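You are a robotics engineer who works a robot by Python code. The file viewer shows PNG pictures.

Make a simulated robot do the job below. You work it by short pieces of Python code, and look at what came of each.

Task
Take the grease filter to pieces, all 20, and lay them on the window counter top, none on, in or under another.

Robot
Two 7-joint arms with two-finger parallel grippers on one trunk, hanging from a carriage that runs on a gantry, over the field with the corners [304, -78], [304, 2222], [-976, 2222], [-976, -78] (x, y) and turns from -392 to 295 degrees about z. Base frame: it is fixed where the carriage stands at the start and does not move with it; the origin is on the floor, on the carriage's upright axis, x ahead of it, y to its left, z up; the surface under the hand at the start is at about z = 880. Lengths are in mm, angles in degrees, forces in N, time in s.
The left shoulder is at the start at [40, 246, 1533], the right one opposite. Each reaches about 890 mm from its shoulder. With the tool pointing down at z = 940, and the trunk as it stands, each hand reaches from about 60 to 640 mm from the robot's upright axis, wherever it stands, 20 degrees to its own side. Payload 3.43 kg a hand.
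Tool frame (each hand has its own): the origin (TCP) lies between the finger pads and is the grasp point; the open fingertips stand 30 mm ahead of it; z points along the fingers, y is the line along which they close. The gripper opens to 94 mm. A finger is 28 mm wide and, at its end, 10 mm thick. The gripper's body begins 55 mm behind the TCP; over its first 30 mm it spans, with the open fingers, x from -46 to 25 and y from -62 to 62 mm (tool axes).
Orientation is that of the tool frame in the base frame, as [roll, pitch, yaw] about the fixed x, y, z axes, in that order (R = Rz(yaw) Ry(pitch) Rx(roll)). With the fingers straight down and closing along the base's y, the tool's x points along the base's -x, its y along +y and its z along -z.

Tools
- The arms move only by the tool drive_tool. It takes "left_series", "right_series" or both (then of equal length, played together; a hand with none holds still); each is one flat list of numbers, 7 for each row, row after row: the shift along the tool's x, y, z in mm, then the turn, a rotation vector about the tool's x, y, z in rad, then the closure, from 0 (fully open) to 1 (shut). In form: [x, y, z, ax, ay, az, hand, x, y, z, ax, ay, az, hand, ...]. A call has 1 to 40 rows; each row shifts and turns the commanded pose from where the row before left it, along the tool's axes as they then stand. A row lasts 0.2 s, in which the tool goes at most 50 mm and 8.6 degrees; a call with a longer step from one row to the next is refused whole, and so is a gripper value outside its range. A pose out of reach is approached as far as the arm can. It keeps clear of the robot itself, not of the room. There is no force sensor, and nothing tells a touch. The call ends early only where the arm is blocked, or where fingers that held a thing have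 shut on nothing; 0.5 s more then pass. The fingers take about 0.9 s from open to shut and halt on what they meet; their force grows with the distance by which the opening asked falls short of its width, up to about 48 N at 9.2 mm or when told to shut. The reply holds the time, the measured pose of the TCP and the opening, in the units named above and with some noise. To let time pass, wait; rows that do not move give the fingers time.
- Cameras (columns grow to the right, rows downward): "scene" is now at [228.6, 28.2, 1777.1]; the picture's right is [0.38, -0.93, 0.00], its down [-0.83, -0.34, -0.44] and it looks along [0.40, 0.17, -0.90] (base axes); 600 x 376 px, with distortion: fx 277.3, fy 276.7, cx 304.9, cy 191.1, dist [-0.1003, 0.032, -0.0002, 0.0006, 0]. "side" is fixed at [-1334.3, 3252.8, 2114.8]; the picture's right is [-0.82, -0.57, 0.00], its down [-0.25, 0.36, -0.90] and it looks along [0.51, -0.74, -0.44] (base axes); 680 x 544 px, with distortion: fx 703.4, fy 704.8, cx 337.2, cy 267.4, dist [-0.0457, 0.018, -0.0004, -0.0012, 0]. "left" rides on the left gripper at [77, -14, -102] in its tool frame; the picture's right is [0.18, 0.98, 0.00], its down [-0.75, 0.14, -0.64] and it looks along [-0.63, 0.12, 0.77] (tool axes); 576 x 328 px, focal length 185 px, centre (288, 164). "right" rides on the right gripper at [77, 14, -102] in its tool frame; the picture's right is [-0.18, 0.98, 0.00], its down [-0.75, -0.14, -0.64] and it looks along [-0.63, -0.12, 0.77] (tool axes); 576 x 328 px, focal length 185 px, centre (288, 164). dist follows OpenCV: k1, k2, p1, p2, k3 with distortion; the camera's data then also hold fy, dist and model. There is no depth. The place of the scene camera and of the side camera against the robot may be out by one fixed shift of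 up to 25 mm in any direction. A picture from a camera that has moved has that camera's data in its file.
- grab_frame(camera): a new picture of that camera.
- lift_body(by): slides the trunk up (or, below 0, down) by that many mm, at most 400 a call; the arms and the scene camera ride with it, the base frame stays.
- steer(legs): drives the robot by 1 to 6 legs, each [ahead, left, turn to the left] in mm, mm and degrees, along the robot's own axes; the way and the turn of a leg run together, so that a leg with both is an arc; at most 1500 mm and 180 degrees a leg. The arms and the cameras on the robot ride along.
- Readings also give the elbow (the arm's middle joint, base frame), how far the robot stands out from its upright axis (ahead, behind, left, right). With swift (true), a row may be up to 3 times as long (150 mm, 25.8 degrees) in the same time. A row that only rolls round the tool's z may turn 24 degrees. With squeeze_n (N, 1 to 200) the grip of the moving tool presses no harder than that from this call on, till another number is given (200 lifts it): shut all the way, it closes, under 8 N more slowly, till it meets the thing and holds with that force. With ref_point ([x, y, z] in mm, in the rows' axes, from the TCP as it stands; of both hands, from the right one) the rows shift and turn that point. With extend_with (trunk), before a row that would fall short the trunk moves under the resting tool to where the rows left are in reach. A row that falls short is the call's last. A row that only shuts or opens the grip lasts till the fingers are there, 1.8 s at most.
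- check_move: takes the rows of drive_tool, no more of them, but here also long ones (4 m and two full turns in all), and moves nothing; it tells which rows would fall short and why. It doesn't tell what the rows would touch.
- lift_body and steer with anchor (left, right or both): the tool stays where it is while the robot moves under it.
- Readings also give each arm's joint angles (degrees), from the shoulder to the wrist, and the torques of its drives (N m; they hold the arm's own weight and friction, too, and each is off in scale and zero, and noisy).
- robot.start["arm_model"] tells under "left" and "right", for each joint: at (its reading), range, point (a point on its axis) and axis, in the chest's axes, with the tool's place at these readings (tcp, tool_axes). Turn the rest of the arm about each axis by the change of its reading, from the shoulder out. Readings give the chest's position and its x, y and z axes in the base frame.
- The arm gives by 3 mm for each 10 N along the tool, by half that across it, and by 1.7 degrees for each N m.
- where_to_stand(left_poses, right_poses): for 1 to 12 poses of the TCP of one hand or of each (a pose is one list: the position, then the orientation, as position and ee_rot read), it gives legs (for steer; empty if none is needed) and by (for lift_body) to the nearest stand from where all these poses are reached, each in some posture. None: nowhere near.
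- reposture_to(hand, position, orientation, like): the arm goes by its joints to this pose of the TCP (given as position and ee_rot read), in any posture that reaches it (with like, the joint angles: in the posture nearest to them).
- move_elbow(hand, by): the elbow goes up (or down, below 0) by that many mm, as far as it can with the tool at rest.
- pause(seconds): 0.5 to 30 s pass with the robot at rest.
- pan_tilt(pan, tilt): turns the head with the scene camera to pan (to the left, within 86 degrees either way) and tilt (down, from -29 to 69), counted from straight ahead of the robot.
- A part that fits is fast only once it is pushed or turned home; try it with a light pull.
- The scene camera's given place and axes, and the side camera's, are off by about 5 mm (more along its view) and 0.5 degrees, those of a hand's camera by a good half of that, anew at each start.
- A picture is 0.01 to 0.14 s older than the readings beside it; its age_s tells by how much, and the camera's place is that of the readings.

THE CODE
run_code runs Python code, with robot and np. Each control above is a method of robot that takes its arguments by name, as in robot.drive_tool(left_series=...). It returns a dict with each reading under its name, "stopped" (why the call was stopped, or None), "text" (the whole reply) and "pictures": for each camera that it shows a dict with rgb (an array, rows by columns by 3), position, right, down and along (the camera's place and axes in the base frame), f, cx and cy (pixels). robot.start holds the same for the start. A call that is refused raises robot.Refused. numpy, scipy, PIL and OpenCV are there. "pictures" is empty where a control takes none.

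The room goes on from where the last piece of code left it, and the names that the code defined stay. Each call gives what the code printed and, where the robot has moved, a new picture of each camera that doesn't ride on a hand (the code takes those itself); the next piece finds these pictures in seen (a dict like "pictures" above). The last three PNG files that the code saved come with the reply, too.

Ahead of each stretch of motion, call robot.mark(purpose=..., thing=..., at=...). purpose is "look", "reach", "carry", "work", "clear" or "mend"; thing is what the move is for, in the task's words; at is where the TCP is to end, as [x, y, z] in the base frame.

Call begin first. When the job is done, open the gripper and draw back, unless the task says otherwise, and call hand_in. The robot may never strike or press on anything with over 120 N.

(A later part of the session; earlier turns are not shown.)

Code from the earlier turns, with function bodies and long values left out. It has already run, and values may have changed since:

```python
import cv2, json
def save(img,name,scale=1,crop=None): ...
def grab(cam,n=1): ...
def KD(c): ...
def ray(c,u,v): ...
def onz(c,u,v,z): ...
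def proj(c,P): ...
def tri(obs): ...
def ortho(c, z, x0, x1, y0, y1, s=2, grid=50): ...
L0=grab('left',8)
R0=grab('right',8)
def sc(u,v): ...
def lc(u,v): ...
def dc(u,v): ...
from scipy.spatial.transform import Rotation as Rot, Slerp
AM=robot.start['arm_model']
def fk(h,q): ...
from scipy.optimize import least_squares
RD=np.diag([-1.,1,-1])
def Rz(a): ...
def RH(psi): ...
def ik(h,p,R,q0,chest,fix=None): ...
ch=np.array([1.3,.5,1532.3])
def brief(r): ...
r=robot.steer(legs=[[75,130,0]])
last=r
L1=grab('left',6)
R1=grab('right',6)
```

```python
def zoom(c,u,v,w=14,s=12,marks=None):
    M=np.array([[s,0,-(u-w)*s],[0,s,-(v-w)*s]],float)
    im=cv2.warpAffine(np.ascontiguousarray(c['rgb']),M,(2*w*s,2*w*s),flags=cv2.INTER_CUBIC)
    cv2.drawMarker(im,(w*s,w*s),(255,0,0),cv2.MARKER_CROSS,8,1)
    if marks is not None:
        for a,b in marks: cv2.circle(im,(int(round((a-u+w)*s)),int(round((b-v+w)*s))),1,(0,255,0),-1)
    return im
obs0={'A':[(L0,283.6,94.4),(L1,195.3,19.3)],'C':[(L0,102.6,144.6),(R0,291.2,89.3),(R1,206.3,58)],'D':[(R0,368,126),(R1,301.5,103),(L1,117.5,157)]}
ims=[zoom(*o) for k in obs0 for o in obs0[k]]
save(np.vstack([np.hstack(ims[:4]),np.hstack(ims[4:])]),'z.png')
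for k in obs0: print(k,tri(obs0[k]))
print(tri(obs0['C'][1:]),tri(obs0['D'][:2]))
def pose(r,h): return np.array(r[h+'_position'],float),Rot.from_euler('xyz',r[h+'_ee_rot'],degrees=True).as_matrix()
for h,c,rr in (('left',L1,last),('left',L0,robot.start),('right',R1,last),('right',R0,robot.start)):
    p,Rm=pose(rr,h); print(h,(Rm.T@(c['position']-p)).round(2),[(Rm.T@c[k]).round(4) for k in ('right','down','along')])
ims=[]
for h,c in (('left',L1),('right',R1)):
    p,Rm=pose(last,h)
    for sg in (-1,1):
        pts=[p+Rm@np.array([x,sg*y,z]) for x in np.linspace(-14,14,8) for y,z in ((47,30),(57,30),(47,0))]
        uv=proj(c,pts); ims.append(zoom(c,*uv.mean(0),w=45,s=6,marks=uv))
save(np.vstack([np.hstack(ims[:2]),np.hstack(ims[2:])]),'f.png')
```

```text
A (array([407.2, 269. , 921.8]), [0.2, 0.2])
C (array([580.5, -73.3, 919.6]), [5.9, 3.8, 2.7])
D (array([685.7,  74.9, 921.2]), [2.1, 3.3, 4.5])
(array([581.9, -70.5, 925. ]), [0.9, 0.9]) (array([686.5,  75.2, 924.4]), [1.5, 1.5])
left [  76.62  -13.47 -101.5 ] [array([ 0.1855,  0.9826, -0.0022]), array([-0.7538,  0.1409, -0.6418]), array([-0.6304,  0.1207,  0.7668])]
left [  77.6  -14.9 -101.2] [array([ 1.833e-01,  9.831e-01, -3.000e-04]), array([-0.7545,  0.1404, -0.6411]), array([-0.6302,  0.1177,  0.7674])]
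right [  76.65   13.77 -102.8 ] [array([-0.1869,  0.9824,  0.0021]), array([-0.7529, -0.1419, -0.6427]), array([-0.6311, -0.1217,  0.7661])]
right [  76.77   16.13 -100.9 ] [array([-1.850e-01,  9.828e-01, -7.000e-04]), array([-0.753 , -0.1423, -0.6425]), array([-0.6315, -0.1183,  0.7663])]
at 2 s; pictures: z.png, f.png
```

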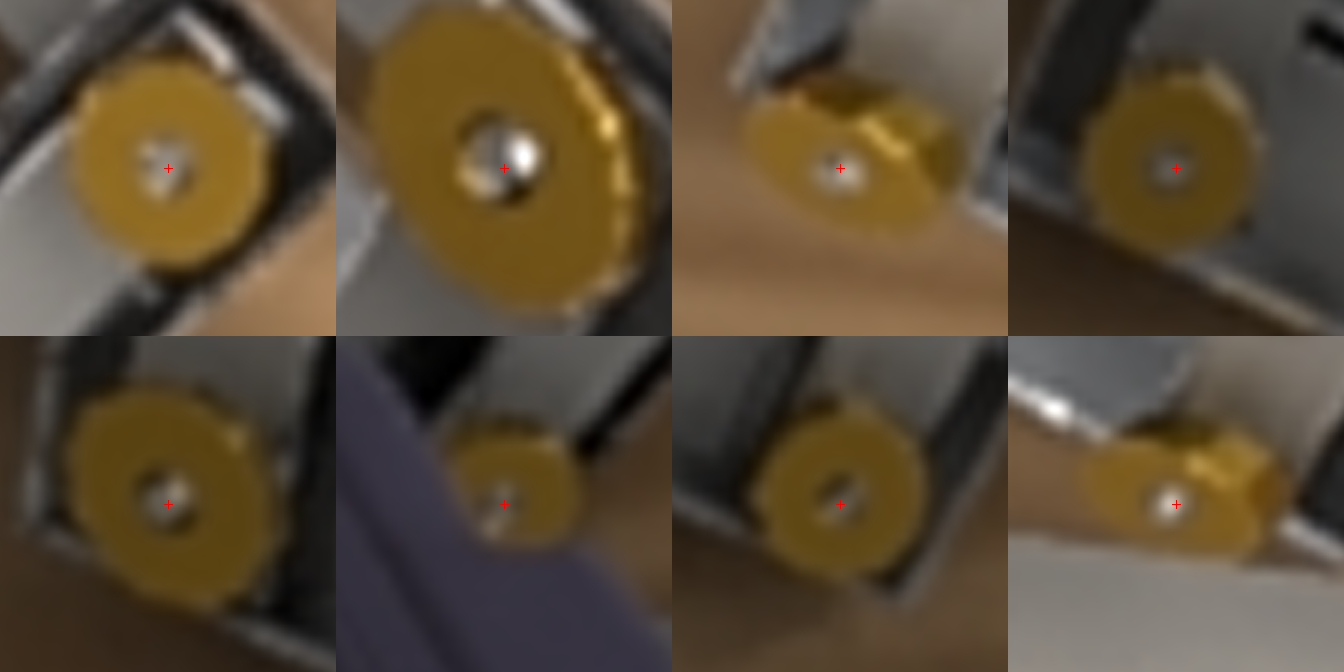

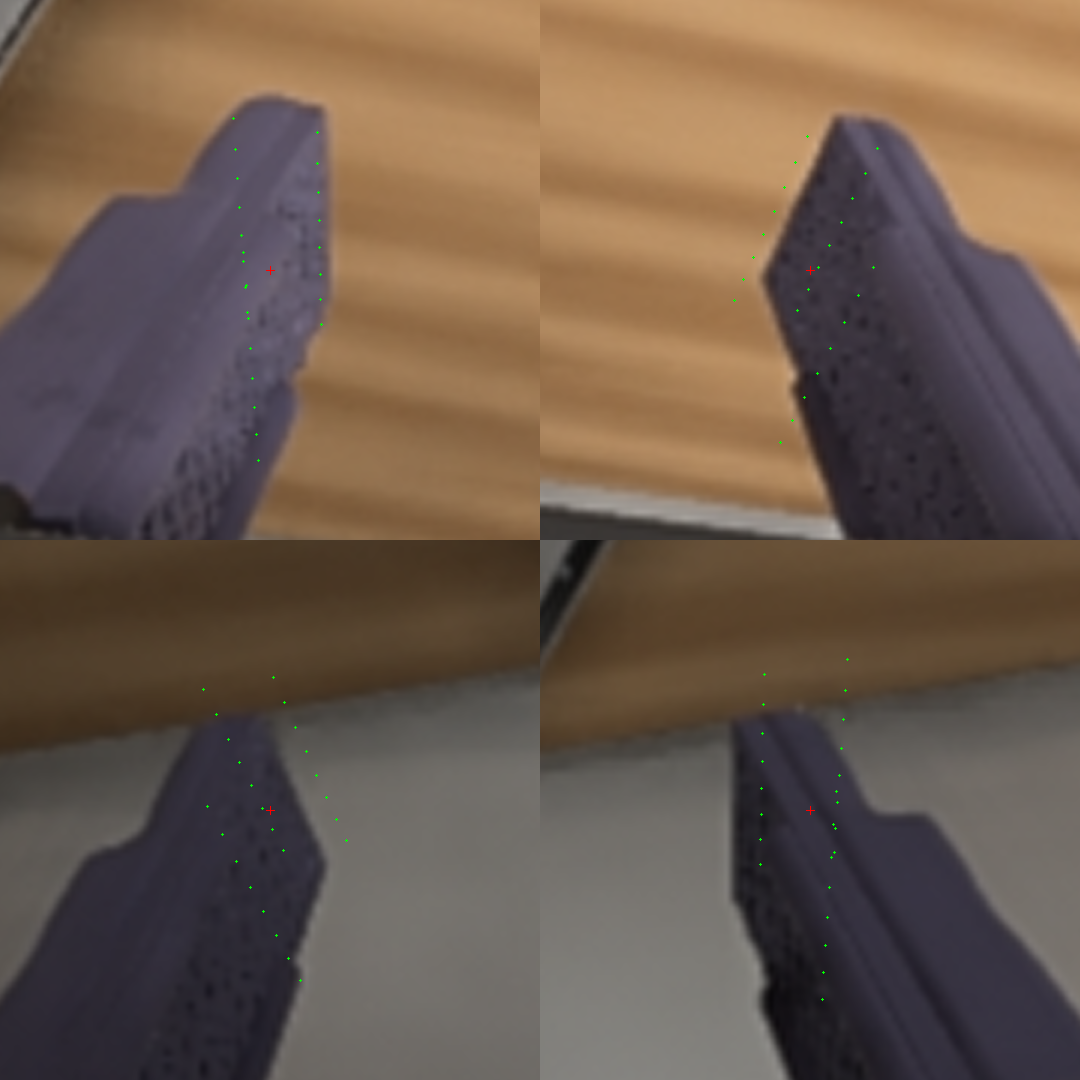

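```python
H=('left','right')
mount_s={h:[] for h in H}
def addmount(rr,h,c):
    p,Rm=pose(rr,h); mount_s[h].append((Rm.T@(c['position']-p),Rm.T@np.stack([c['right'],c['down'],c['along']],1)))
for h,c,rr in (('left',L1,last),('left',L0,robot.start),('right',R1,last),('right',R0,robot.start)): addmount(rr,h,c)
def mount(h):
    return np.mean([m[0] for m in mount_s[h]],0),Rot.from_matrix([m[1] for m in mount_s[h]]).mean().as_matrix()
def tcp_of(h,c):
    t,Rm=mount(h);Rc=Rot.from_matrix(np.stack([c['right'],c['down'],c['along']],1)).as_matrix()
    Rt=Rc@Rm.T; return c['position']-Rt@t,Rt
def psi_of(Rm):
    M=Rm@RD.T; return np.degrees(np.arctan2(M[1,0],M[0,0]))
def clo(g): return float(np.clip(1-g/94.,0,1))
cmd={}
for h,c in (('left',L1),('right',R1)):
    p,Rm=tcp_of(h,c); cmd[h]=dict(p=p,R=Rm,psi=psi_of(Rm),g=94.)
def to_rows(h,seq):
    p,Rm=cmd[h]['p'],cmd[h]['R'];rows=[]
    for s in seq:
        P=np.array(s[:3],float);Rn=RH(s[3])
        d=Rm.T@(P-p); w=Rot.from_matrix(Rm.T@Rn).as_rotvec()
        d[np.abs(d)<1e-7]=0; w[np.abs(w)<1e-9]=0
        rows+=[*map(float,d),*map(float,w),clo(s[4])];p,Rm=P,Rn
    return rows
def cur(h): return np.r_[cmd[h]['p'],cmd[h]['psi'],cmd[h]['g']]
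def path(h,wps,v=42,w=8.3,rad=35,start=None,ease=True):
    # wps: [x,y,z,psi,gap,(speed)]; corners rounded, gentle start and end
    pts=[cur(h) if start is None else np.array(start,float)]+[np.array(q[:5],float) for q in wps]
    sp=[q[5] if len(q)>5 else v for q in wps]
    dense=[pts[0]];vs=[]
    def seg(a,b,s,n=40):
        for t in np.linspace(0,1,n+1)[1:]: dense.append(a+(b-a)*t);vs.append(s)
    a=pts[0]
    for i in range(1,len(pts)):
        b=pts[i]
        if i<len(pts)-1:
            l1=np.linalg.norm((b-pts[i-1])[:3]);l2=np.linalg.norm((pts[i+1]-b)[:3])
            if l1>1e-6 and l2>1e-6:
                b1=b+(pts[i-1]-b)*min(rad/l1,.45);b2=b+(pts[i+1]-b)*min(rad/l2,.45)
                seg(a,b1,sp[i-1])
                for t in np.linspace(0,1,41)[1:]:
                    dense.append((1-t)**2*b1+2*t*(1-t)*b+t*t*b2);vs.append(sp[i-1]*(1-t)+sp[i]*t)
                a=b2;continue
        seg(a,b,sp[i-1]);a=b
    dense=np.array(dense);d=np.diff(dense,axis=0)
    T=np.r_[0,np.cumsum(np.maximum(np.linalg.norm(d[:,:3],axis=1)/np.array(vs),np.abs(d[:,3])/w)+1e-9)]
    n=max(1,int(np.ceil(T[-1])))
    while True:
        wt=np.ones(n)
        if ease and n>=2: wt[0]=.5;wt[-1]=.4
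        if ease and n>=5: wt[-2]=.8
        if T[-1]/wt.sum()<=1.0001: break
        n+=1
    ts=np.cumsum(wt)/wt.sum()*T[-1]
    return [np.array([np.interp(t,T,dense[:,k]) for k in range(5)]) for t in ts]
cam={}
def look(n=3,hs=H):
    for h in hs: cam[h]=grab(h,n)
def drive(left=None,right=None,quiet=False,check=False,**kw):
    global last
    seqs={h:list(s) for h,s in (('left',left),('right',right)) if s is not None}
    n=max(len(s) for s in seqs.values())
    for s in seqs.values(): s+= [s[-1]]*(n-len(s))
    if check:
        return robot.check_move(**{h+'_series':to_rows(h,s[:40]) for h,s in seqs.items()})['text']
    for i in range(0,n,40):
        r=robot.drive_tool(**{h+'_series':to_rows(h,s[i:i+40]) for h,s in seqs.items()},**kw); last=r
        for h,s in seqs.items():
            e=s[i:i+40][-1];cmd[h]=dict(p=np.array(e[:3],float),R=RH(e[3]),psi=float(e[3]),g=float(e[4]))
        bad=bool(r['stopped'])
        for h in H:
            c=grab(h,1);addmount(r,h,c);p,Rm=tcp_of(h,c)
            er=p-cmd[h]['p'];ea=np.degrees(Rot.from_matrix(Rm@cmd[h]['R'].T).as_rotvec())
            if np.linalg.norm(er)>8 or np.linalg.norm(ea)>4: bad=True
            if (not quiet or bad) and (h in seqs or bad): print(' ',h,'tcp',p.round(1),'psi',round(cmd[h]['psi'],1),'err',er.round(1),ea.round(1),'gap',r[h+'_finger_gap'],'q',np.round(r[h+'_joint angles']).astype(int).tolist(),'tq',r[h+'_joint torques'])
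        if bad:
            print(r['text']); raise RuntimeError('stopped or off: '+str(r['stopped']))
    return r
def resync(h):
    p,Rm=tcp_of(h,grab(h,1));ps=psi_of(Rm);ps+=360*round((cmd[h]['psi']-ps)/360)
    cmd[h].update(p=p,R=Rm,psi=ps)
ch=np.array([76.3,129.5,1533])
qL,e=ik('left',np.array([407,269,1040]),RH(-135),np.array([0,-10,-16,94,0,-90,-160.]),ch,(4,0));print(qL.round(),e)
qR,e=ik('right',np.array([581,-71,1040]),RH(-165),np.array([20,0,-16,74,0,-90,-160.]),ch,(4,0));print(qR.round(),e)
sR=path('right',[[581,-71,1040,-165,60]])
print(len(sR),drive(right=sR,check=True))
```

```text
[ -13.    5.  -20.  114.    0. -100. -115.] 9.027292196240326e-05
[  13.   -2.   -2.   85.  -20.  -98. -172.] 8.386581905256708
22 every row is in reach
at 2 s; pictures: scene, side
```

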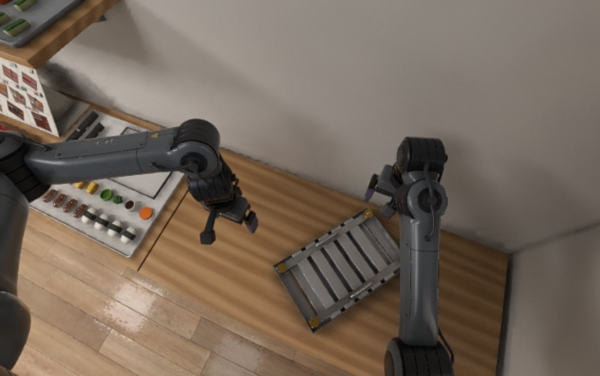

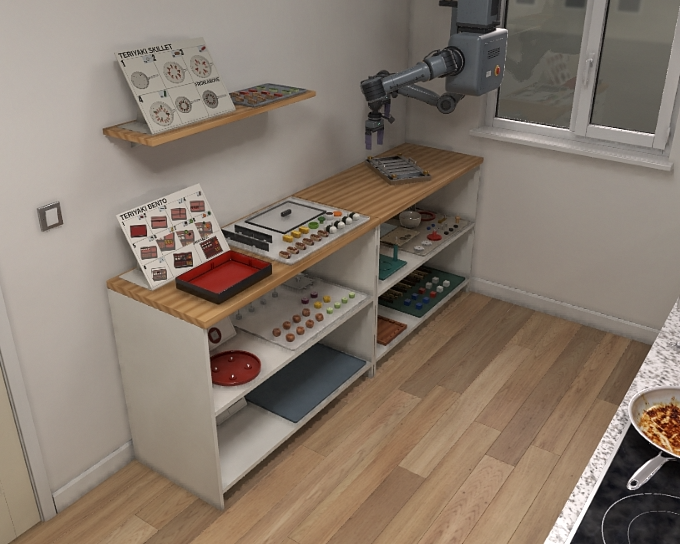

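```python
qL,e=ik('left',np.array([407,272,1060]),RH(-85),np.array([-13,5,-20,114,0,-100,-60.]),ch,(4,0));print(qL.round(),e)
robot.mark(purpose='reach',thing='grease filter thumb nut (near left)',at=[407,269,944])
r=robot.reposture_to(hand='left',position=[407,272,1060],orientation=[float(a) for a in Rot.from_matrix(RH(-85)).as_euler('xyz',degrees=True)],like=[float(a) for a in qL]);brief(r);last=r
cmd['left'].update(p=np.array([407,272,1060.]),R=RH(-85),psi=-85.)
c=grab('left');addmount(r,'left',c);print(tcp_of('left',c)[0])
robot.mark(purpose='reach',thing='grease filter thumb nut (far right)',at=[581,-71,944])
drive(right=path('right',[[581,-68,1060,-70,94]]))
L2=grab('left',4);R2=grab('right',4);S2=grab('scene',4)
save(L2['rgb'],'l.png',2);save(R2['rgb'],'r.png',2)
```

```text
[ -13.    5.  -19.  117.   -0. -103.  -65.] 1.0832589219703747e-05
t 6.3 stopped None
  left [406.9, 273.9, 1059.8] [-179.8, 0.0, 94.7] gap 94.2 q [-13, 4, -19, 117, -1, -104, -65]
  right [623.1, 59.3, 1171.9] [180.0, 0.0, -179.8] gap 94.0 q [27, -9, -16, 84, -1, -113, 20]
[ 407.40927517  272.86152833 1060.1309666 ]
  right tcp [ 580.9  -66.  1059.6] psi -70.0 err [-0.1  2.  -0.4] [ 0.2 -0.2 -0. ] gap 94.0 q [14, 2, -14, 88, 26, -102, 58] tq [13.81, -1.46, 0.4, 7.17, 0.02, -0.16, -0.09]
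at 9 s; pictures: scene, side, l.png, r.png
```

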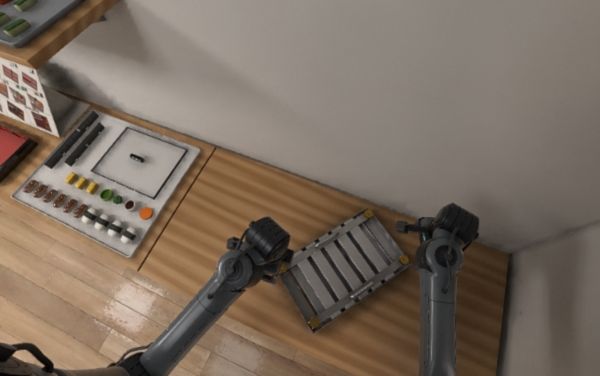

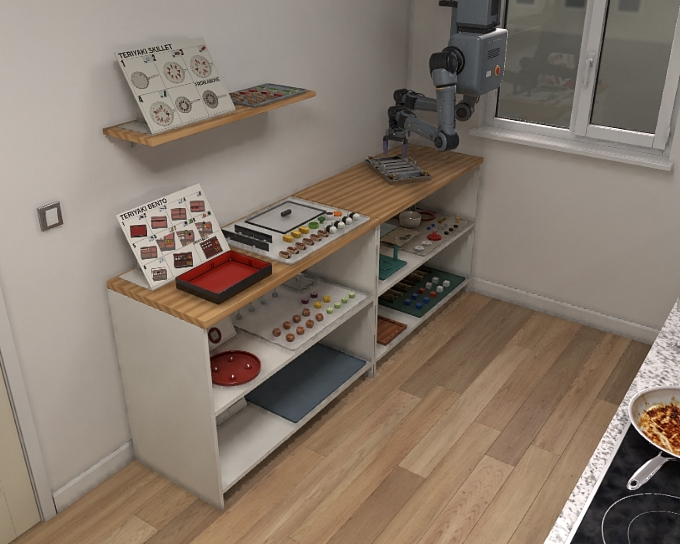

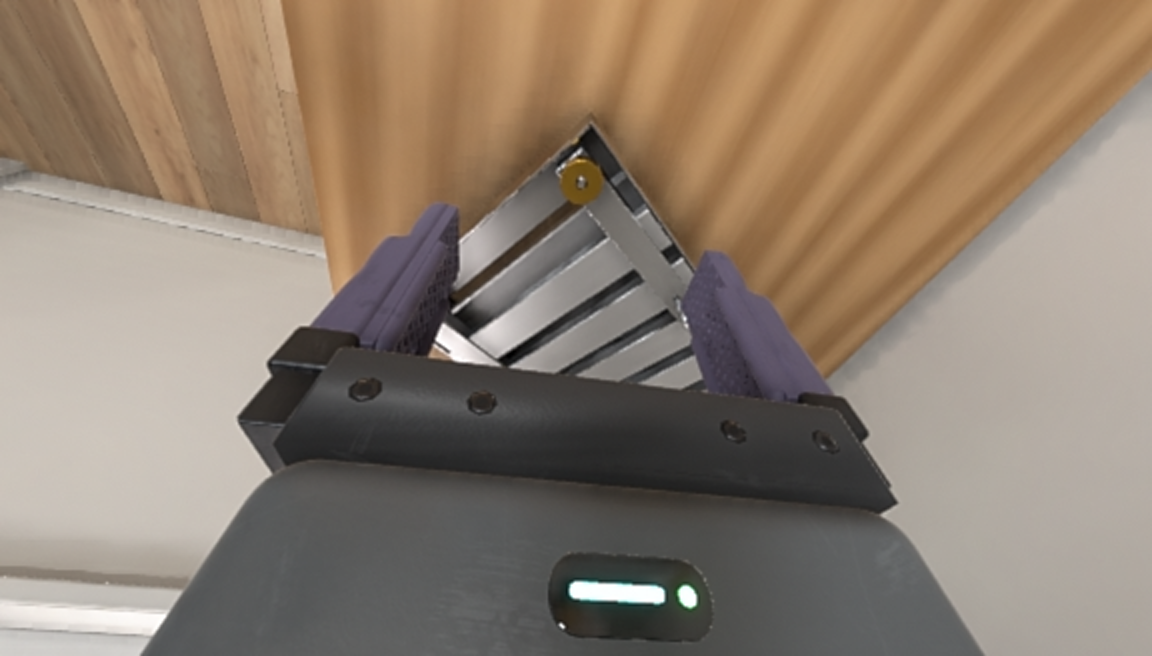

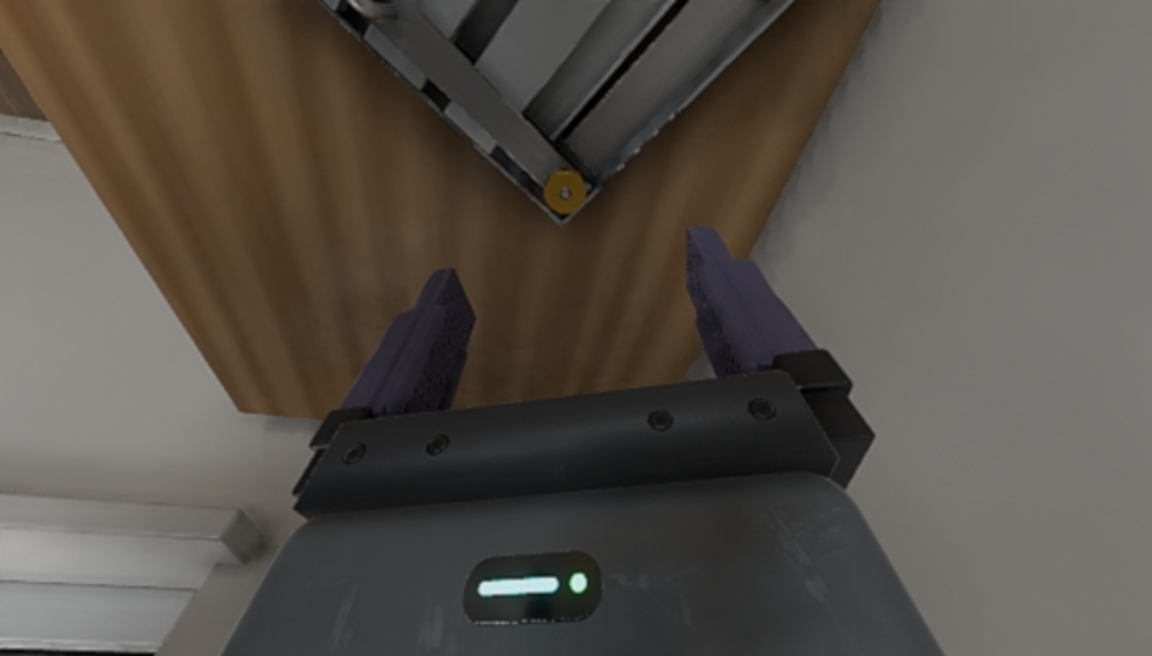

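```python
robot.mark(purpose='reach',thing='grease filter thumb nuts (diagonal pair)',at=[407,269,944])
sl=path('left',[[408,270,980,-170,46]]);sr=path('right',[[581,-71,980,-150,46]])
print(drive(sl,sr,check=True))
drive(sl,sr)
L3=grab('left',4);R3=grab('right',4);S3=grab('scene',4)
save(L3['rgb'],'l.png',5,(170,40,410,200));save(R3['rgb'],'r.png',5,(170,40,410,200))
for h in H: print(np.array([m[0] for m in mount_s[h]]).round(1))
```

```text
every row is in reach
  left tcp [409.4 270.5 979.7] psi -170.0 err [ 1.4  0.5 -0.3] [-0.  -0.2  0.1] gap 45.2 q [-12, 2, -11, 103, -36, -91, -123] tq [7.02, -1.84, -0.53, 7.67, 0.03, -0.04, 0.01]
  right tcp [581.1 -69.1 979. ] psi -150.0 err [ 0.1  1.9 -1. ] [0.1 0.1 0.2] gap 44.9 q [19, -8, -8, 67, 57, -84, 102] tq [15.09, -2.33, -0.96, 6.9, 0.12, -0.11, -0.19]
[[  76.6  -13.5 -101.5]
 [  77.6  -14.9 -101.2]
 [  75.6  -13.5 -101.8]
 [  75.7  -13.5 -101.7]
 [  79.1  -13.1 -102.1]]
[[  76.7   13.8 -102.8]
 [  76.8   16.1 -100.9]
 [  78.3   15.5 -100.9]
 [  77.8   14.2 -101.4]]
at 12 s; pictures: scene, side, l.png, r.png
```

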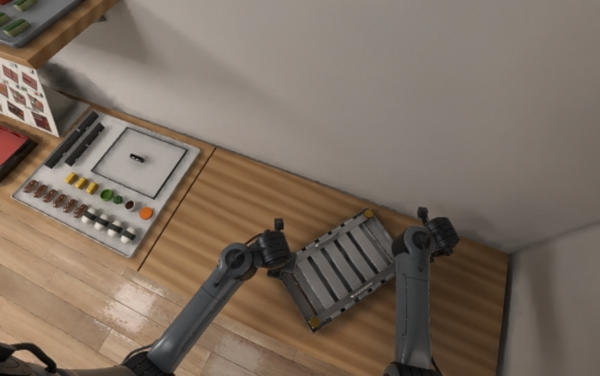

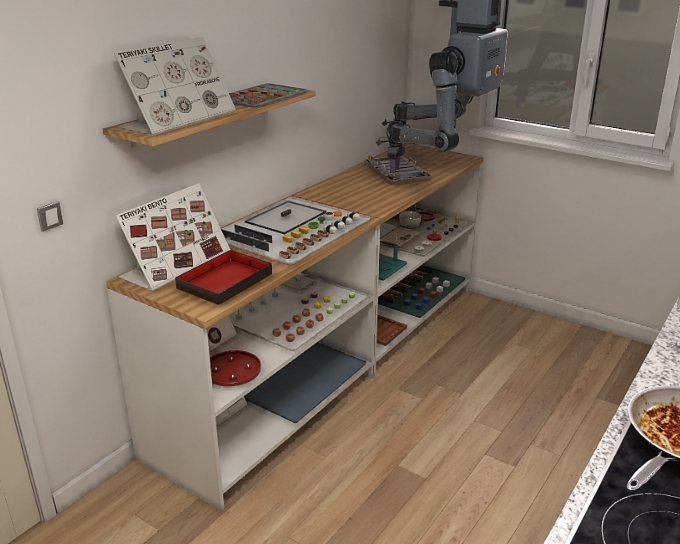

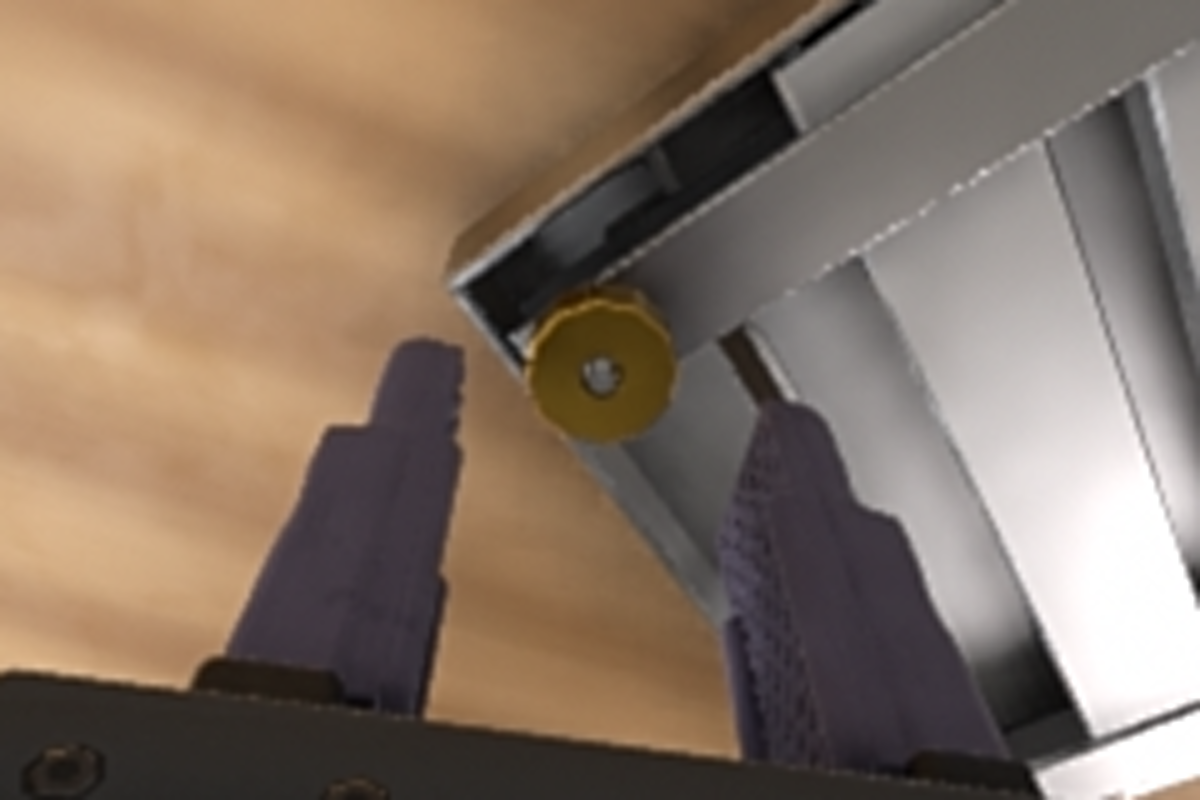

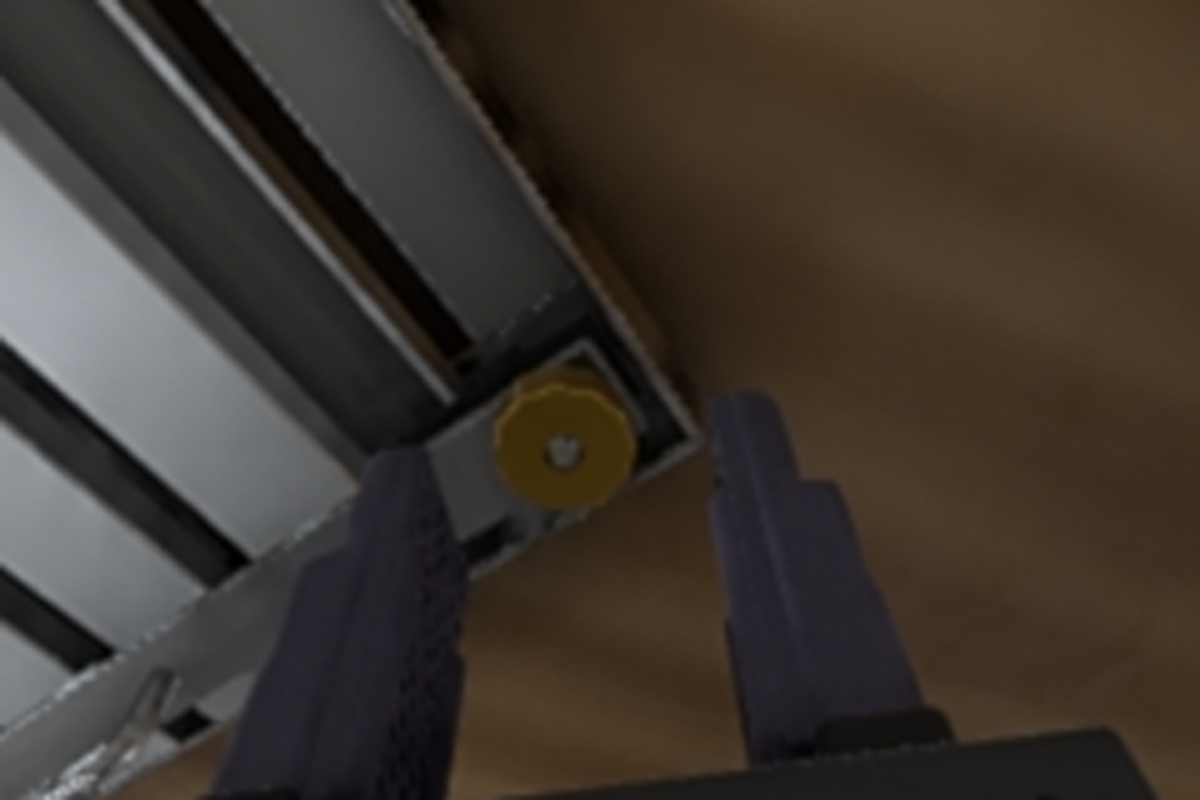

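```python
def c5(u,v): return (170+u/5-.4,40+v/5-.4)
ob={'A':[('left',L0,283.5,94.2),('left',L1,194.8,18.6),('left',L2,290.2,91.2),('left',L3,*c5(601,374))],
'C':[('left',L0,102.6,145.0),('right',R0,290.8,89.4),('right',R1,206.2,57.8),('right',R2,282.4,96.2),('right',R3,*c5(564,450))],
'D':[('right',R1,301.5,102.6),('left',L1,117.0,157.0)],
'cA':[('left',L0,*lc(1108,459)),('left',L1,224.5,21.5),('left',L2,295,60),('left',L3,*c5(446,284))],
'cC':[('right',R0,260+80/5-.4,455/5-.4),('right',R1,195,60.5),('right',R2,281,112),('right',R3,*c5(703,440)),('left',L0,*lc(70,693))]}
ims=[zoom(c,u,v,w=12,s=10) for k in ob for h,c,u,v in ob[k]]
save(np.vstack([np.hstack(ims[i:i+5]) for i in range(0,20,5)]),'z.png')
# finger corners from the earlier zooms
fo={}
p0=None
for h,c,tl in (('left',L1,{-1:[(325,106),(330,292)],1:[(296,116),(222,277)]}),('right',R1,{-1:[(262,172),(327,325)],1:[(193,178),(193,355)]})):
    p=np.array([451.1,401.0,1132.4]) if h=='left' else np.array([623.0,61.6,1171.4]);Rm=Rot.from_euler('xyz',[180,0,-179.9 if h=='left' else -179.8],degrees=True).as_matrix()
    fo[h]=[]
    for sg in (-1,1):
        pts=[p+Rm@np.array([x,sg*y,z]) for x in np.linspace(-14,14,8) for y,z in ((47,30),(57,30),(47,0))]
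        m=proj(c,pts).mean(0)
        for sx,(a,b) in zip((1,-1),tl[sg]): fo[h].append((sx,sg,47.,m[0]+(a-270)/6,m[1]+(b-270)/6))
print(fo)
```

```text
{'left': [(1, -1, 47.0, np.float64(228.598628652459), np.float64(102.77596781558633)), (-1, -1, 47.0, np.float64(229.43196198579236), np.float64(133.7759678155863)), (1, 1, 47.0, np.float64(352.3169711714231), np.float64(124.84873940095814)), (-1, 1, 47.0, np.float64(339.9836378380898), np.float64(151.68207273429147))], 'right': [(1, -1, 47.0, np.float64(226.90647799029082), np.float64(133.18030364412624)), (-1, -1, 47.0, np.float64(237.73981132362417), np.float64(158.68030364412624)), (1, 1, 47.0, np.float64(342.9723625381702), np.float64(113.6797603139038)), (-1, 1, 47.0, np.float64(342.9723625381702), np.float64(143.17976031390378))]}
at 12 s; pictures: z.png
```

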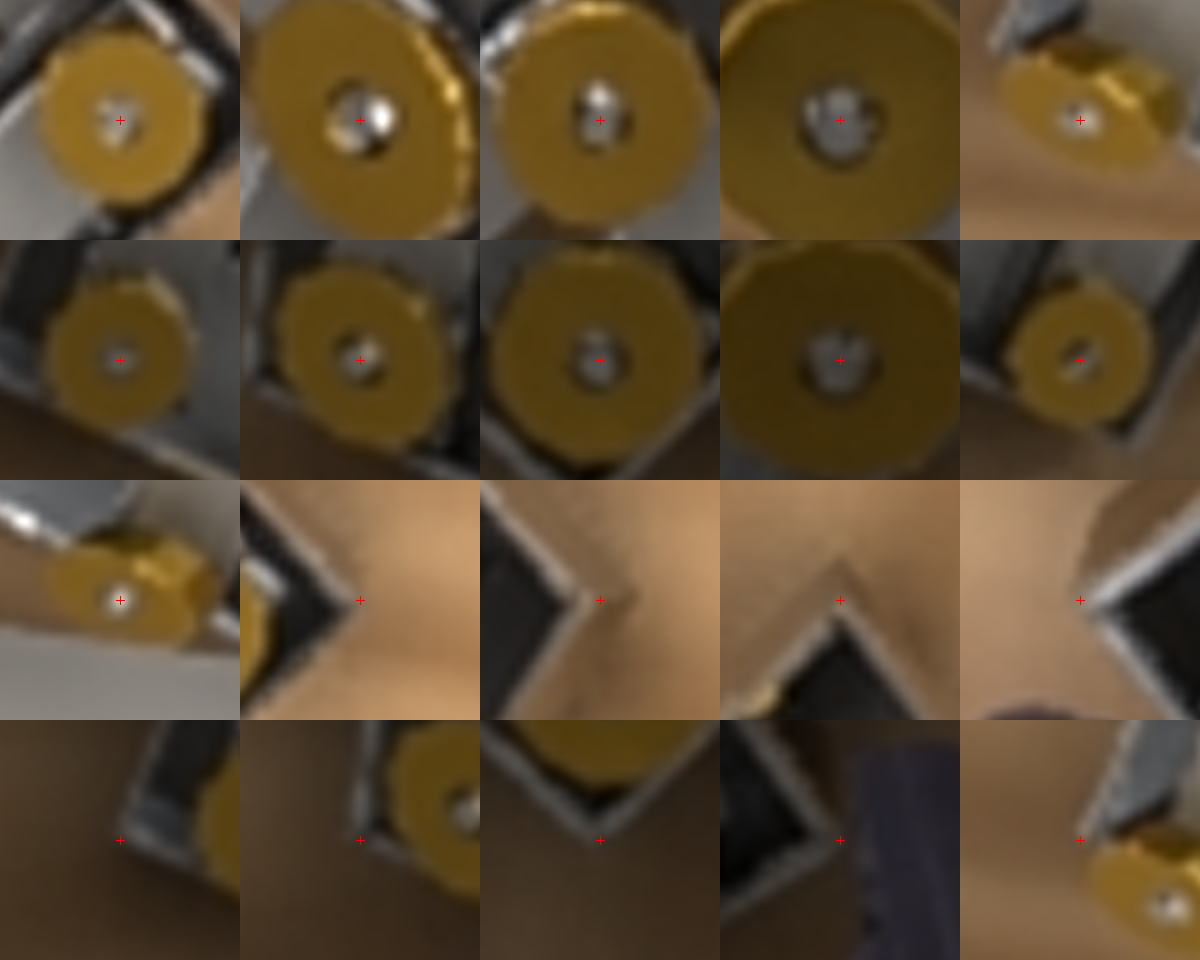

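```python
ob['cA'][1]=('left',L1,223.8,21.3)
MT={'left':np.array([77,-14.2,-101.7]),'right':np.array([77.2,14.4,-101.7])}
al=np.array([-77,14.4,94.]);
MR={h:mount(h)[1] for h in H};print(MR)
def mount(h): return MT[h],Rot.from_matrix([m[1] for m in mount_s[h]]).mean().as_matrix()
def corr(c,x,dp=0):
    Rc=np.stack([c['right'],c['down'],c['along']],1);d=dict(c)
    d['position']=c['position']+Rc@x[:3]+dp;Rn=Rc@Rot.from_rotvec(np.radians(x[3:6])).as_matrix()
    d['right'],d['down'],d['along']=Rn.T;d['cx']=c['cx']-.5;d['cy']=c['cy']-.5;return d
def toolcam(h):
    t,Rm=mount(h);return dict(position=t,right=Rm[:,0],down=Rm[:,1],along=Rm[:,2],f=184.7,cx=288.,cy=164.)
fo2={'left':fo['left']+[(1,-1,22.6,*c5(463,346)),(1,1,22.6,*c5(765,400))],'right':fo['right']+[(1,-1,22.5,*c5(424,444)),(1,1,22.5,*c5(710,396)),(-1,-1,22.5,*c5(470,575))]}
def BA(ob,wf=1/.8):
    keys=list(ob);cs=list({id(o[1]):o[1] for k in ob for o in ob[k]})
    x0=np.r_[np.zeros(12),[13,0,30],np.concatenate([tri([o[1:] for o in ob[k]])[0] for k in keys]),np.zeros(3*len(cs))]
    n0=15+3*len(keys)
    def f(x,show=False):
        X={'left':x[:6],'right':x[6:12]};res=[]
        for i,k in enumerate(keys):
            P=x[15+3*i:18+3*i];e=[]
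            for h,c,u,v in ob[k]:
                j=cs.index(id(c));e+=list(proj(corr(c,X[h],x[n0+3*j:n0+3*j+3]),P)[0]-[u,v])
            res+=[a/.35 for a in e]
            if show: print(k,P.round(1),np.round(e,1))
        for h in H:
            e=[]
            for sx,sg,g,u,v in fo2[h]: e+=list(proj(corr(toolcam(h),X[h]),[sx*x[12],sg*(g+x[13]),x[14]])[0]-[u,v])
            res+=[a*wf for a in e]
            if show: print(h,X[h].round(2),np.round(e,1))
            res+=list(X[h][:3]/3.5)+list(X[h][3:]/.35)
        res+=[(x[12]-13.5)/1.5,x[13]/.7,(x[14]-30)/1]+list(x[n0:]/.5)
        return np.array(res)
    s=least_squares(f,x0);f(s.x,True);print(s.x[12:15].round(1),s.x[n0:].round(1))
    sd=np.sqrt(np.diag(np.linalg.inv(s.jac.T@s.jac)));print('sd',sd[:n0].round(1))
    return {'left':s.x[:6],'right':s.x[6:12]},{k:s.x[15+3*i:18+3*i] for i,k in enumerate(keys)}
BA(ob,0.001)
CX,PT=BA(ob)
```

```text
{'left': array([[ 1.83933662e-01, -7.53606167e-01, -6.31067471e-01],
       [ 9.82938455e-01,  1.40605834e-01,  1.18583273e-01],
       [-6.33317986e-04, -6.42111941e-01,  7.66610628e-01]]), 'right': array([[-1.86559814e-01, -7.52850773e-01, -6.31198186e-01],
       [ 9.82443598e-01, -1.42889326e-01, -1.19946725e-01],
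       [ 1.10501701e-04, -6.42493856e-01,  7.66290828e-01]])}
A [411.1 268.9 921.3] [-0.2  0.   0.2  0.1 -0.  -0.1  0.1  0.2]
C [576.5 -67.5 926. ] [-0.1  0.  -0.   0.2  0.2 -0.1 -0.1 -0.1  0.1 -0. ]
D [683.9  78.2 922.1] [ 0.1  0.1 -0.1 -0.1]
cA [408.4 300.2 899.1] [-0.   0.2 -0.2 -0.2 -0.  -0.1 -0.  -0.1]
cC [578.5 -97.4 907.6] [ 0.1 -0.2 -0.2 -0.  -0.   0.1  0.  -0.   0.2  0.2]
left [-1.5   0.72  3.03 -0.14  0.19 -0.28] [-0.1  2.  -0.5  2.4 -1.9  1.9 -2.   2.  -0.1  2.  -1.9  1.8]
right [ 1.85 -2.93 -4.95  0.19 -0.12  0.16] [ 0.5  1.1  1.2  0.6 -0.6  0.4 -0.5 -0.2  1.3  0.9 -0.9  0.9  1.   0.6]
[13.5  0.  30. ] [ 0.6 -0.1  0.1 -0.2  0.  -0.1 -0.2  0.4 -0.1 -0.1 -0.2  0.1  0.   0.
 -0.  -0.   0.   0.1 -0.2 -0.   0.   0.1 -0.1 -0. ]
sd [1.2 2.2 2.2 0.3 0.2 0.2 1.3 2.  2.4 0.3 0.3 0.2 1.5 0.7 1.  0.4 0.5 3.1
 0.6 0.6 2.9 1.2 1.  3.1 0.5 0.5 3.2 0.6 0.6 3. ]
A [410.8 269.1 924. ] [-0.1  0.   0.2  0.1  0.1 -0.2  0.2  0.2]
C [576.5 -67.6 926.4] [-0.1  0.  -0.1  0.2  0.2 -0.1 -0.2 -0.   0.  -0. ]
D [683.3  78.3 922.9] [ 0.1  0.1 -0.  -0.1]
cA [408.2 300.2 901.7] [ 0.   0.2 -0.2 -0.2  0.  -0.1  0.  -0.1]
cC [578.5 -97.6 907.8] [ 0.1 -0.2 -0.2 -0.1 -0.   0.1  0.  -0.   0.2  0.3]
left [-2.53  2.73  2.21  0.02  0.29 -0.15] [ 0.2 -0.1 -0.3  0.5 -0.5 -0.  -0.6  0.2 -0.  -0.1 -0.2 -0.1]
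right [ 1.99 -2.31 -5.37  0.26 -0.09  0.01] [-0.4  0.5  0.3  0.   0.1 -0.2  0.1 -0.7  0.3  0.4 -0.1  0.1 -0.1  0.1]
[13.5  0.8 30.2] [ 0.6  0.1  0.2 -0.4 -0.1 -0.1 -0.   0.5 -0.1  0.  -0.5  0.1  0.1 -0.
  0.  -0.2  0.2 -0.  -0.3 -0.1  0.   0.2 -0.1 -0.1]
sd [0.5 0.8 1.2 0.2 0.1 0.1 0.7 0.9 1.4 0.2 0.2 0.2 0.2 0.3 0.9 0.4 0.4 1.6
 0.5 0.5 1.4 1.1 0.9 2.  0.4 0.4 1.7 0.5 0.6 1.6]
at 12 s; pictures: none, as the robot has not moved
```

```python
def cc(h,c): return corr(c,CX[h])
def orthoF(c,z,O,ang,a0,a1,b0,b1,s=4,grid=10,gain=1):
    # image x = a (along ang), image up = b
    A,B=np.meshgrid(np.arange(a0,a1,1/s),np.arange(b1,b0,-1/s))
    ca,sa=np.cos(np.radians(ang)),np.sin(np.radians(ang))
    P=np.stack([O[0]+A.ravel()*ca-B.ravel()*sa,O[1]+A.ravel()*sa+B.ravel()*ca,np.full(A.size,z)],1)
    uv=proj(c,P).astype(np.float32)
    im=cv2.remap(np.ascontiguousarray(c['rgb']),uv[:,0].reshape(A.shape),uv[:,1].reshape(A.shape),cv2.INTER_CUBIC)
    im=(255*(im/255.)**(1/gain)).astype(np.uint8)
    if grid:
        for a in range(int(np.ceil(a0/grid))*grid,int(a1),grid):
            for b in range(int(np.ceil(b0/grid))*grid,int(b1),grid):
                cv2.circle(im,(int((a-a0)*s),int((b1-b)*s)),1,(0,255,255) if (a%50 or b%50) else (255,0,0),-1)
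            if a%(2*grid)==0: cv2.putText(im,str(a),(int((a-a0)*s)-8,10),0,.35,(255,255,0),1)
        for b in range(int(np.ceil(b0/grid))*grid,int(b1),grid): cv2.putText(im,str(b),(0,int((b1-b)*s)+3),0,.35,(255,255,0),1)
    return im
rows=[]
for z in (908,):
    rows.append(np.hstack([orthoF(cc('left',c),z,PT['A'],-35,-30,80,-45,35,4) for c in (L1,L2,L3)]))
    rows.append(np.hstack([orthoF(cc(h,c),z,PT['C'],-35,-80,30,-35,45,4,gain=1.4) for h,c in (('left',L0),('right',R2),('right',R3))]))
rows.append(np.hstack([orthoF(cc('left',L3),924.5,PT['A'],-35,-22,22,-18,18,10),orthoF(cc('right',R3),926,PT['C'],-35,-22,22,-18,18,10,gain=1.4),orthoF(cc('left',L1),924,PT['D'],-35,-44,44,-36,36,5)]))
save(np.vstack(rows),'o.png')
```

```text
at 12 s; pictures: o.png
```

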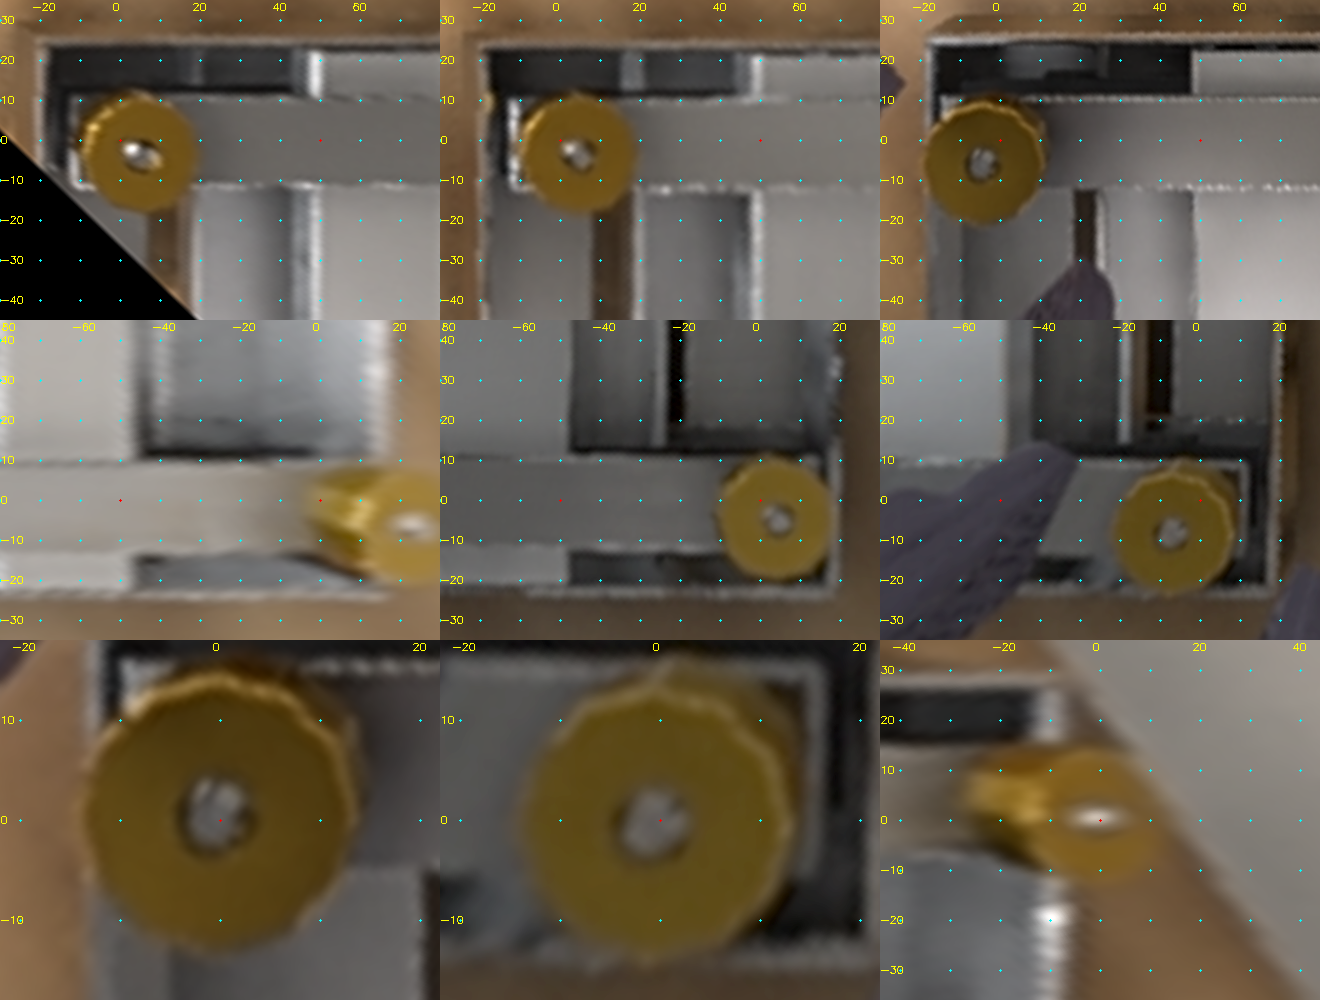

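```python
for h,cs in (('left',(L2,L3)),('right',(R2,R3))):
    print(h,[tcp_of(h,c)[0].round(1) for c in cs],cmd[h]['p'])
def syncp(h):
    p,Rm=tcp_of(h,grab(h,1));cmd[h]['p']=p
for h in H: syncp(h)
sl=path('left',[[410.8,269.1,965,-170,46],[410.8,269.1,942.5,-170,46,12]],v=20);sr=path('right',[[576.5,-67.6,965,-165,46],[576.5,-67.6,943.3,-165,46,12]],v=20)
drive(sl,sr)
L4=grab('left',4);R4=grab('right',4)
def two(name='h.png',crop=(190,70,390,200),s=4):
    x0,y0,x1,y1=crop
    g=lambda im,k:(255*(im/255.)**(1/k)).astype(np.uint8)
    save(np.hstack([cam['left']['rgb'][y0:y1,x0:x1],g(cam['right']['rgb'][y0:y1,x0:x1],1.35)]),name,s)
look();two()
for h,k,c in (('left','A',L4),('right','C',R4)):print(proj(cc(h,c),PT[k]))
save(np.hstack([zoom(c,*proj(cc(h,c),PT[k])[0],w=30,s=9) for h,k,c in (('left','A',L4),('right','C',R4))]),'z.png')
```

```text
left [array([ 407.9,  272.4, 1059.9]), array([409.4, 270. , 979.7])] [408. 270. 980.]
right [array([ 581.6,  -65.8, 1059.5]), array([581.5, -69.4, 978.8])] [581. -71. 980.]
  left tcp [409.4 270.9 943.5] psi -170.0 err [-1.4  1.8  1. ] [-0.2 -0.2  0.1] gap 44.9 q [-10, 6, -15, 96, -34, -84, -120] tq [7.16, -1.42, -0.01, 6.23, 0.06, 0.17, 0.0]
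  right tcp [575.5 -70.2 944.6] psi -165.0 err [-1.  -2.6  1.3] [0.2 0.  0.1] gap 44.9 q [17, -9, -3, 64, 44, -78, 126] tq [14.38, -3.25, -1.05, 6.97, 0.06, -0.06, -0.14]
[[292.34518704 135.94340842]]
[[282.6189857  144.89825949]]
at 15 s; pictures: scene, side, h.png, z.png
```

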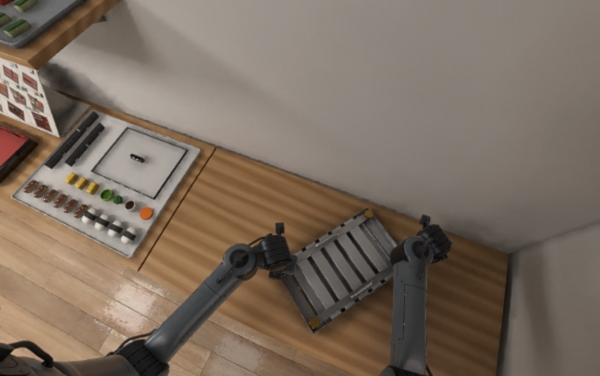

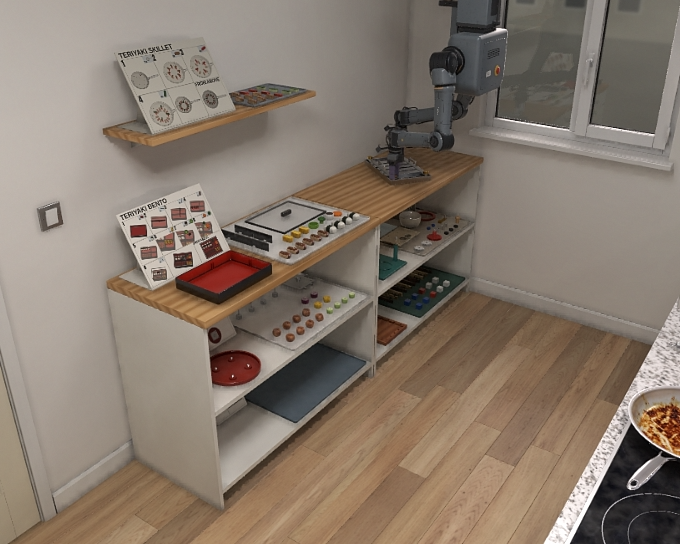

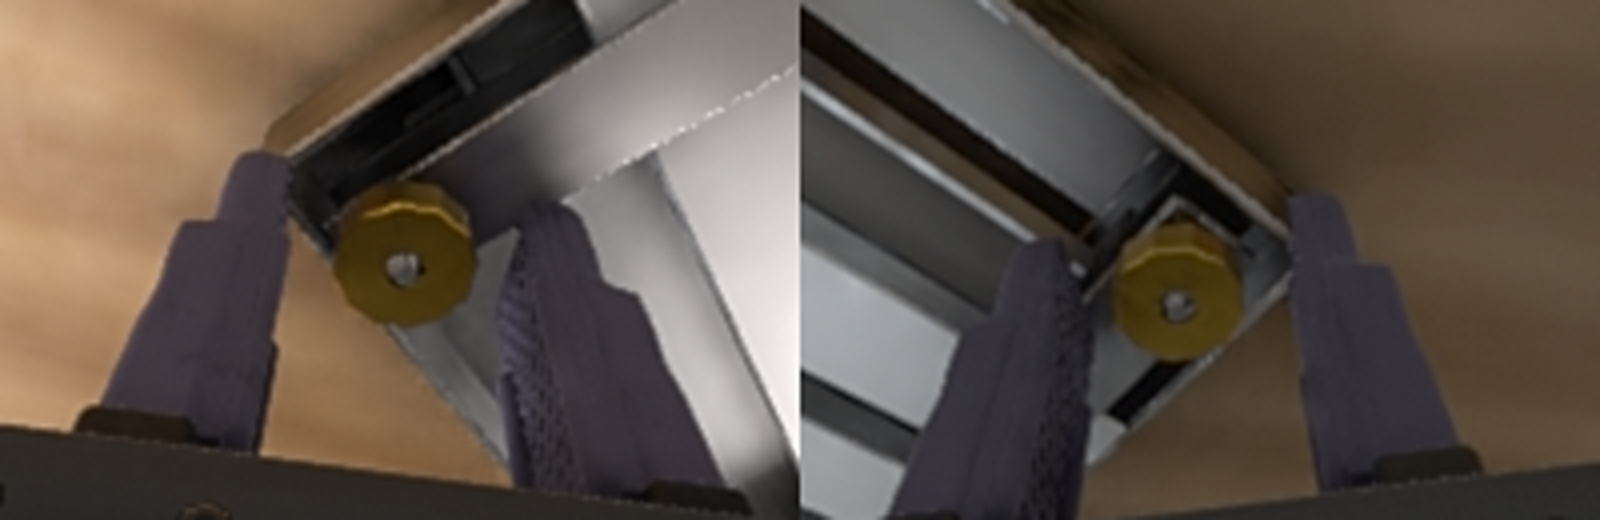

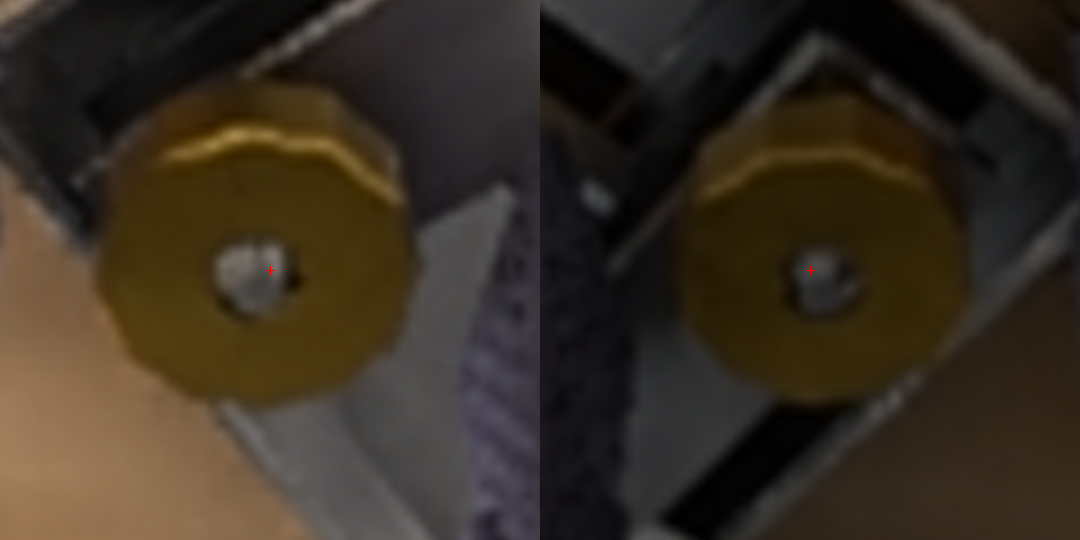

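```python
from scipy import ndimage as ndi
def tc(h,c=None):
    d=corr(toolcam(h),CX[h]); 
    if c is not None: d['rgb']=c['rgb']
    return d
def orthoT(h,c,z,x0=-30,x1=30,y0=-30,y1=30,s=8,gain=1,grid=5):
    # tool frame: image right=+y, up=+x
    Y,X=np.meshgrid(np.arange(y0,y1,1/s),np.arange(x1,x0,-1/s))
    uv=proj(tc(h),np.stack([X.ravel(),Y.ravel(),np.full(X.size,z)],1)).astype(np.float32)
    im=cv2.remap(np.ascontiguousarray(c['rgb']),uv[:,0].reshape(X.shape),uv[:,1].reshape(X.shape),cv2.INTER_CUBIC)
    im=(255*(im/255.)**(1/gain)).astype(np.uint8)
    if grid:
        for x in range(int(np.ceil(x0/grid))*grid,x1,grid):
            for y in range(int(np.ceil(y0/grid))*grid,y1,grid):
                cv2.circle(im,(int((y-y0)*s),int((x1-x)*s)),1,(0,255,255) if (x and y) else (255,0,0),-1)
    return im
def nutT(h,c,z):
    im=orthoT(h,c,z,grid=0).astype(float)
    yl=(im[...,0]-im[...,2])/(im[...,0]+im[...,2]+8)
    m=yl>.42
    lab,n=ndi.label(ndi.binary_opening(m,iterations=3));k=np.bincount(lab[160:320,160:320].ravel())[1:].argmax()+1
    m=ndi.binary_fill_holes(lab==k)
    ct=max(cv2.findContours(m.astype(np.uint8),cv2.RETR_EXTERNAL,cv2.CHAIN_APPROX_NONE)[0],key=len)[:,0]
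    P=np.stack([30-ct[:,1]/8,ct[:,0]/8-30],1);c0=P.mean(0)
    d=MT[h][:2]/np.linalg.norm(MT[h][:2]);Q=P[(P-c0)@d<-1.5]
    s=least_squares(lambda x:np.linalg.norm(Q-x[:2],axis=1)-x[2],[*c0,13],loss='soft_l1',f_scale=.3)
    return s.x
ims=[]
for h in H:
    n=nutT(h,cam[h],18.5);print(h,n.round(1));im=orthoT(h,cam[h],18.5,gain=1.3)
    cv2.circle(im,(int((n[1]+30)*8),int((30-n[0])*8)),int(n[2]*8),(0,255,0),1);ims.append(im)
save(np.hstack(ims),'z.png')
```

```text
left [ 0.8  0.4 13. ]
right [-0.4 -1.5 12.5]
at 15 s; pictures: z.png
```

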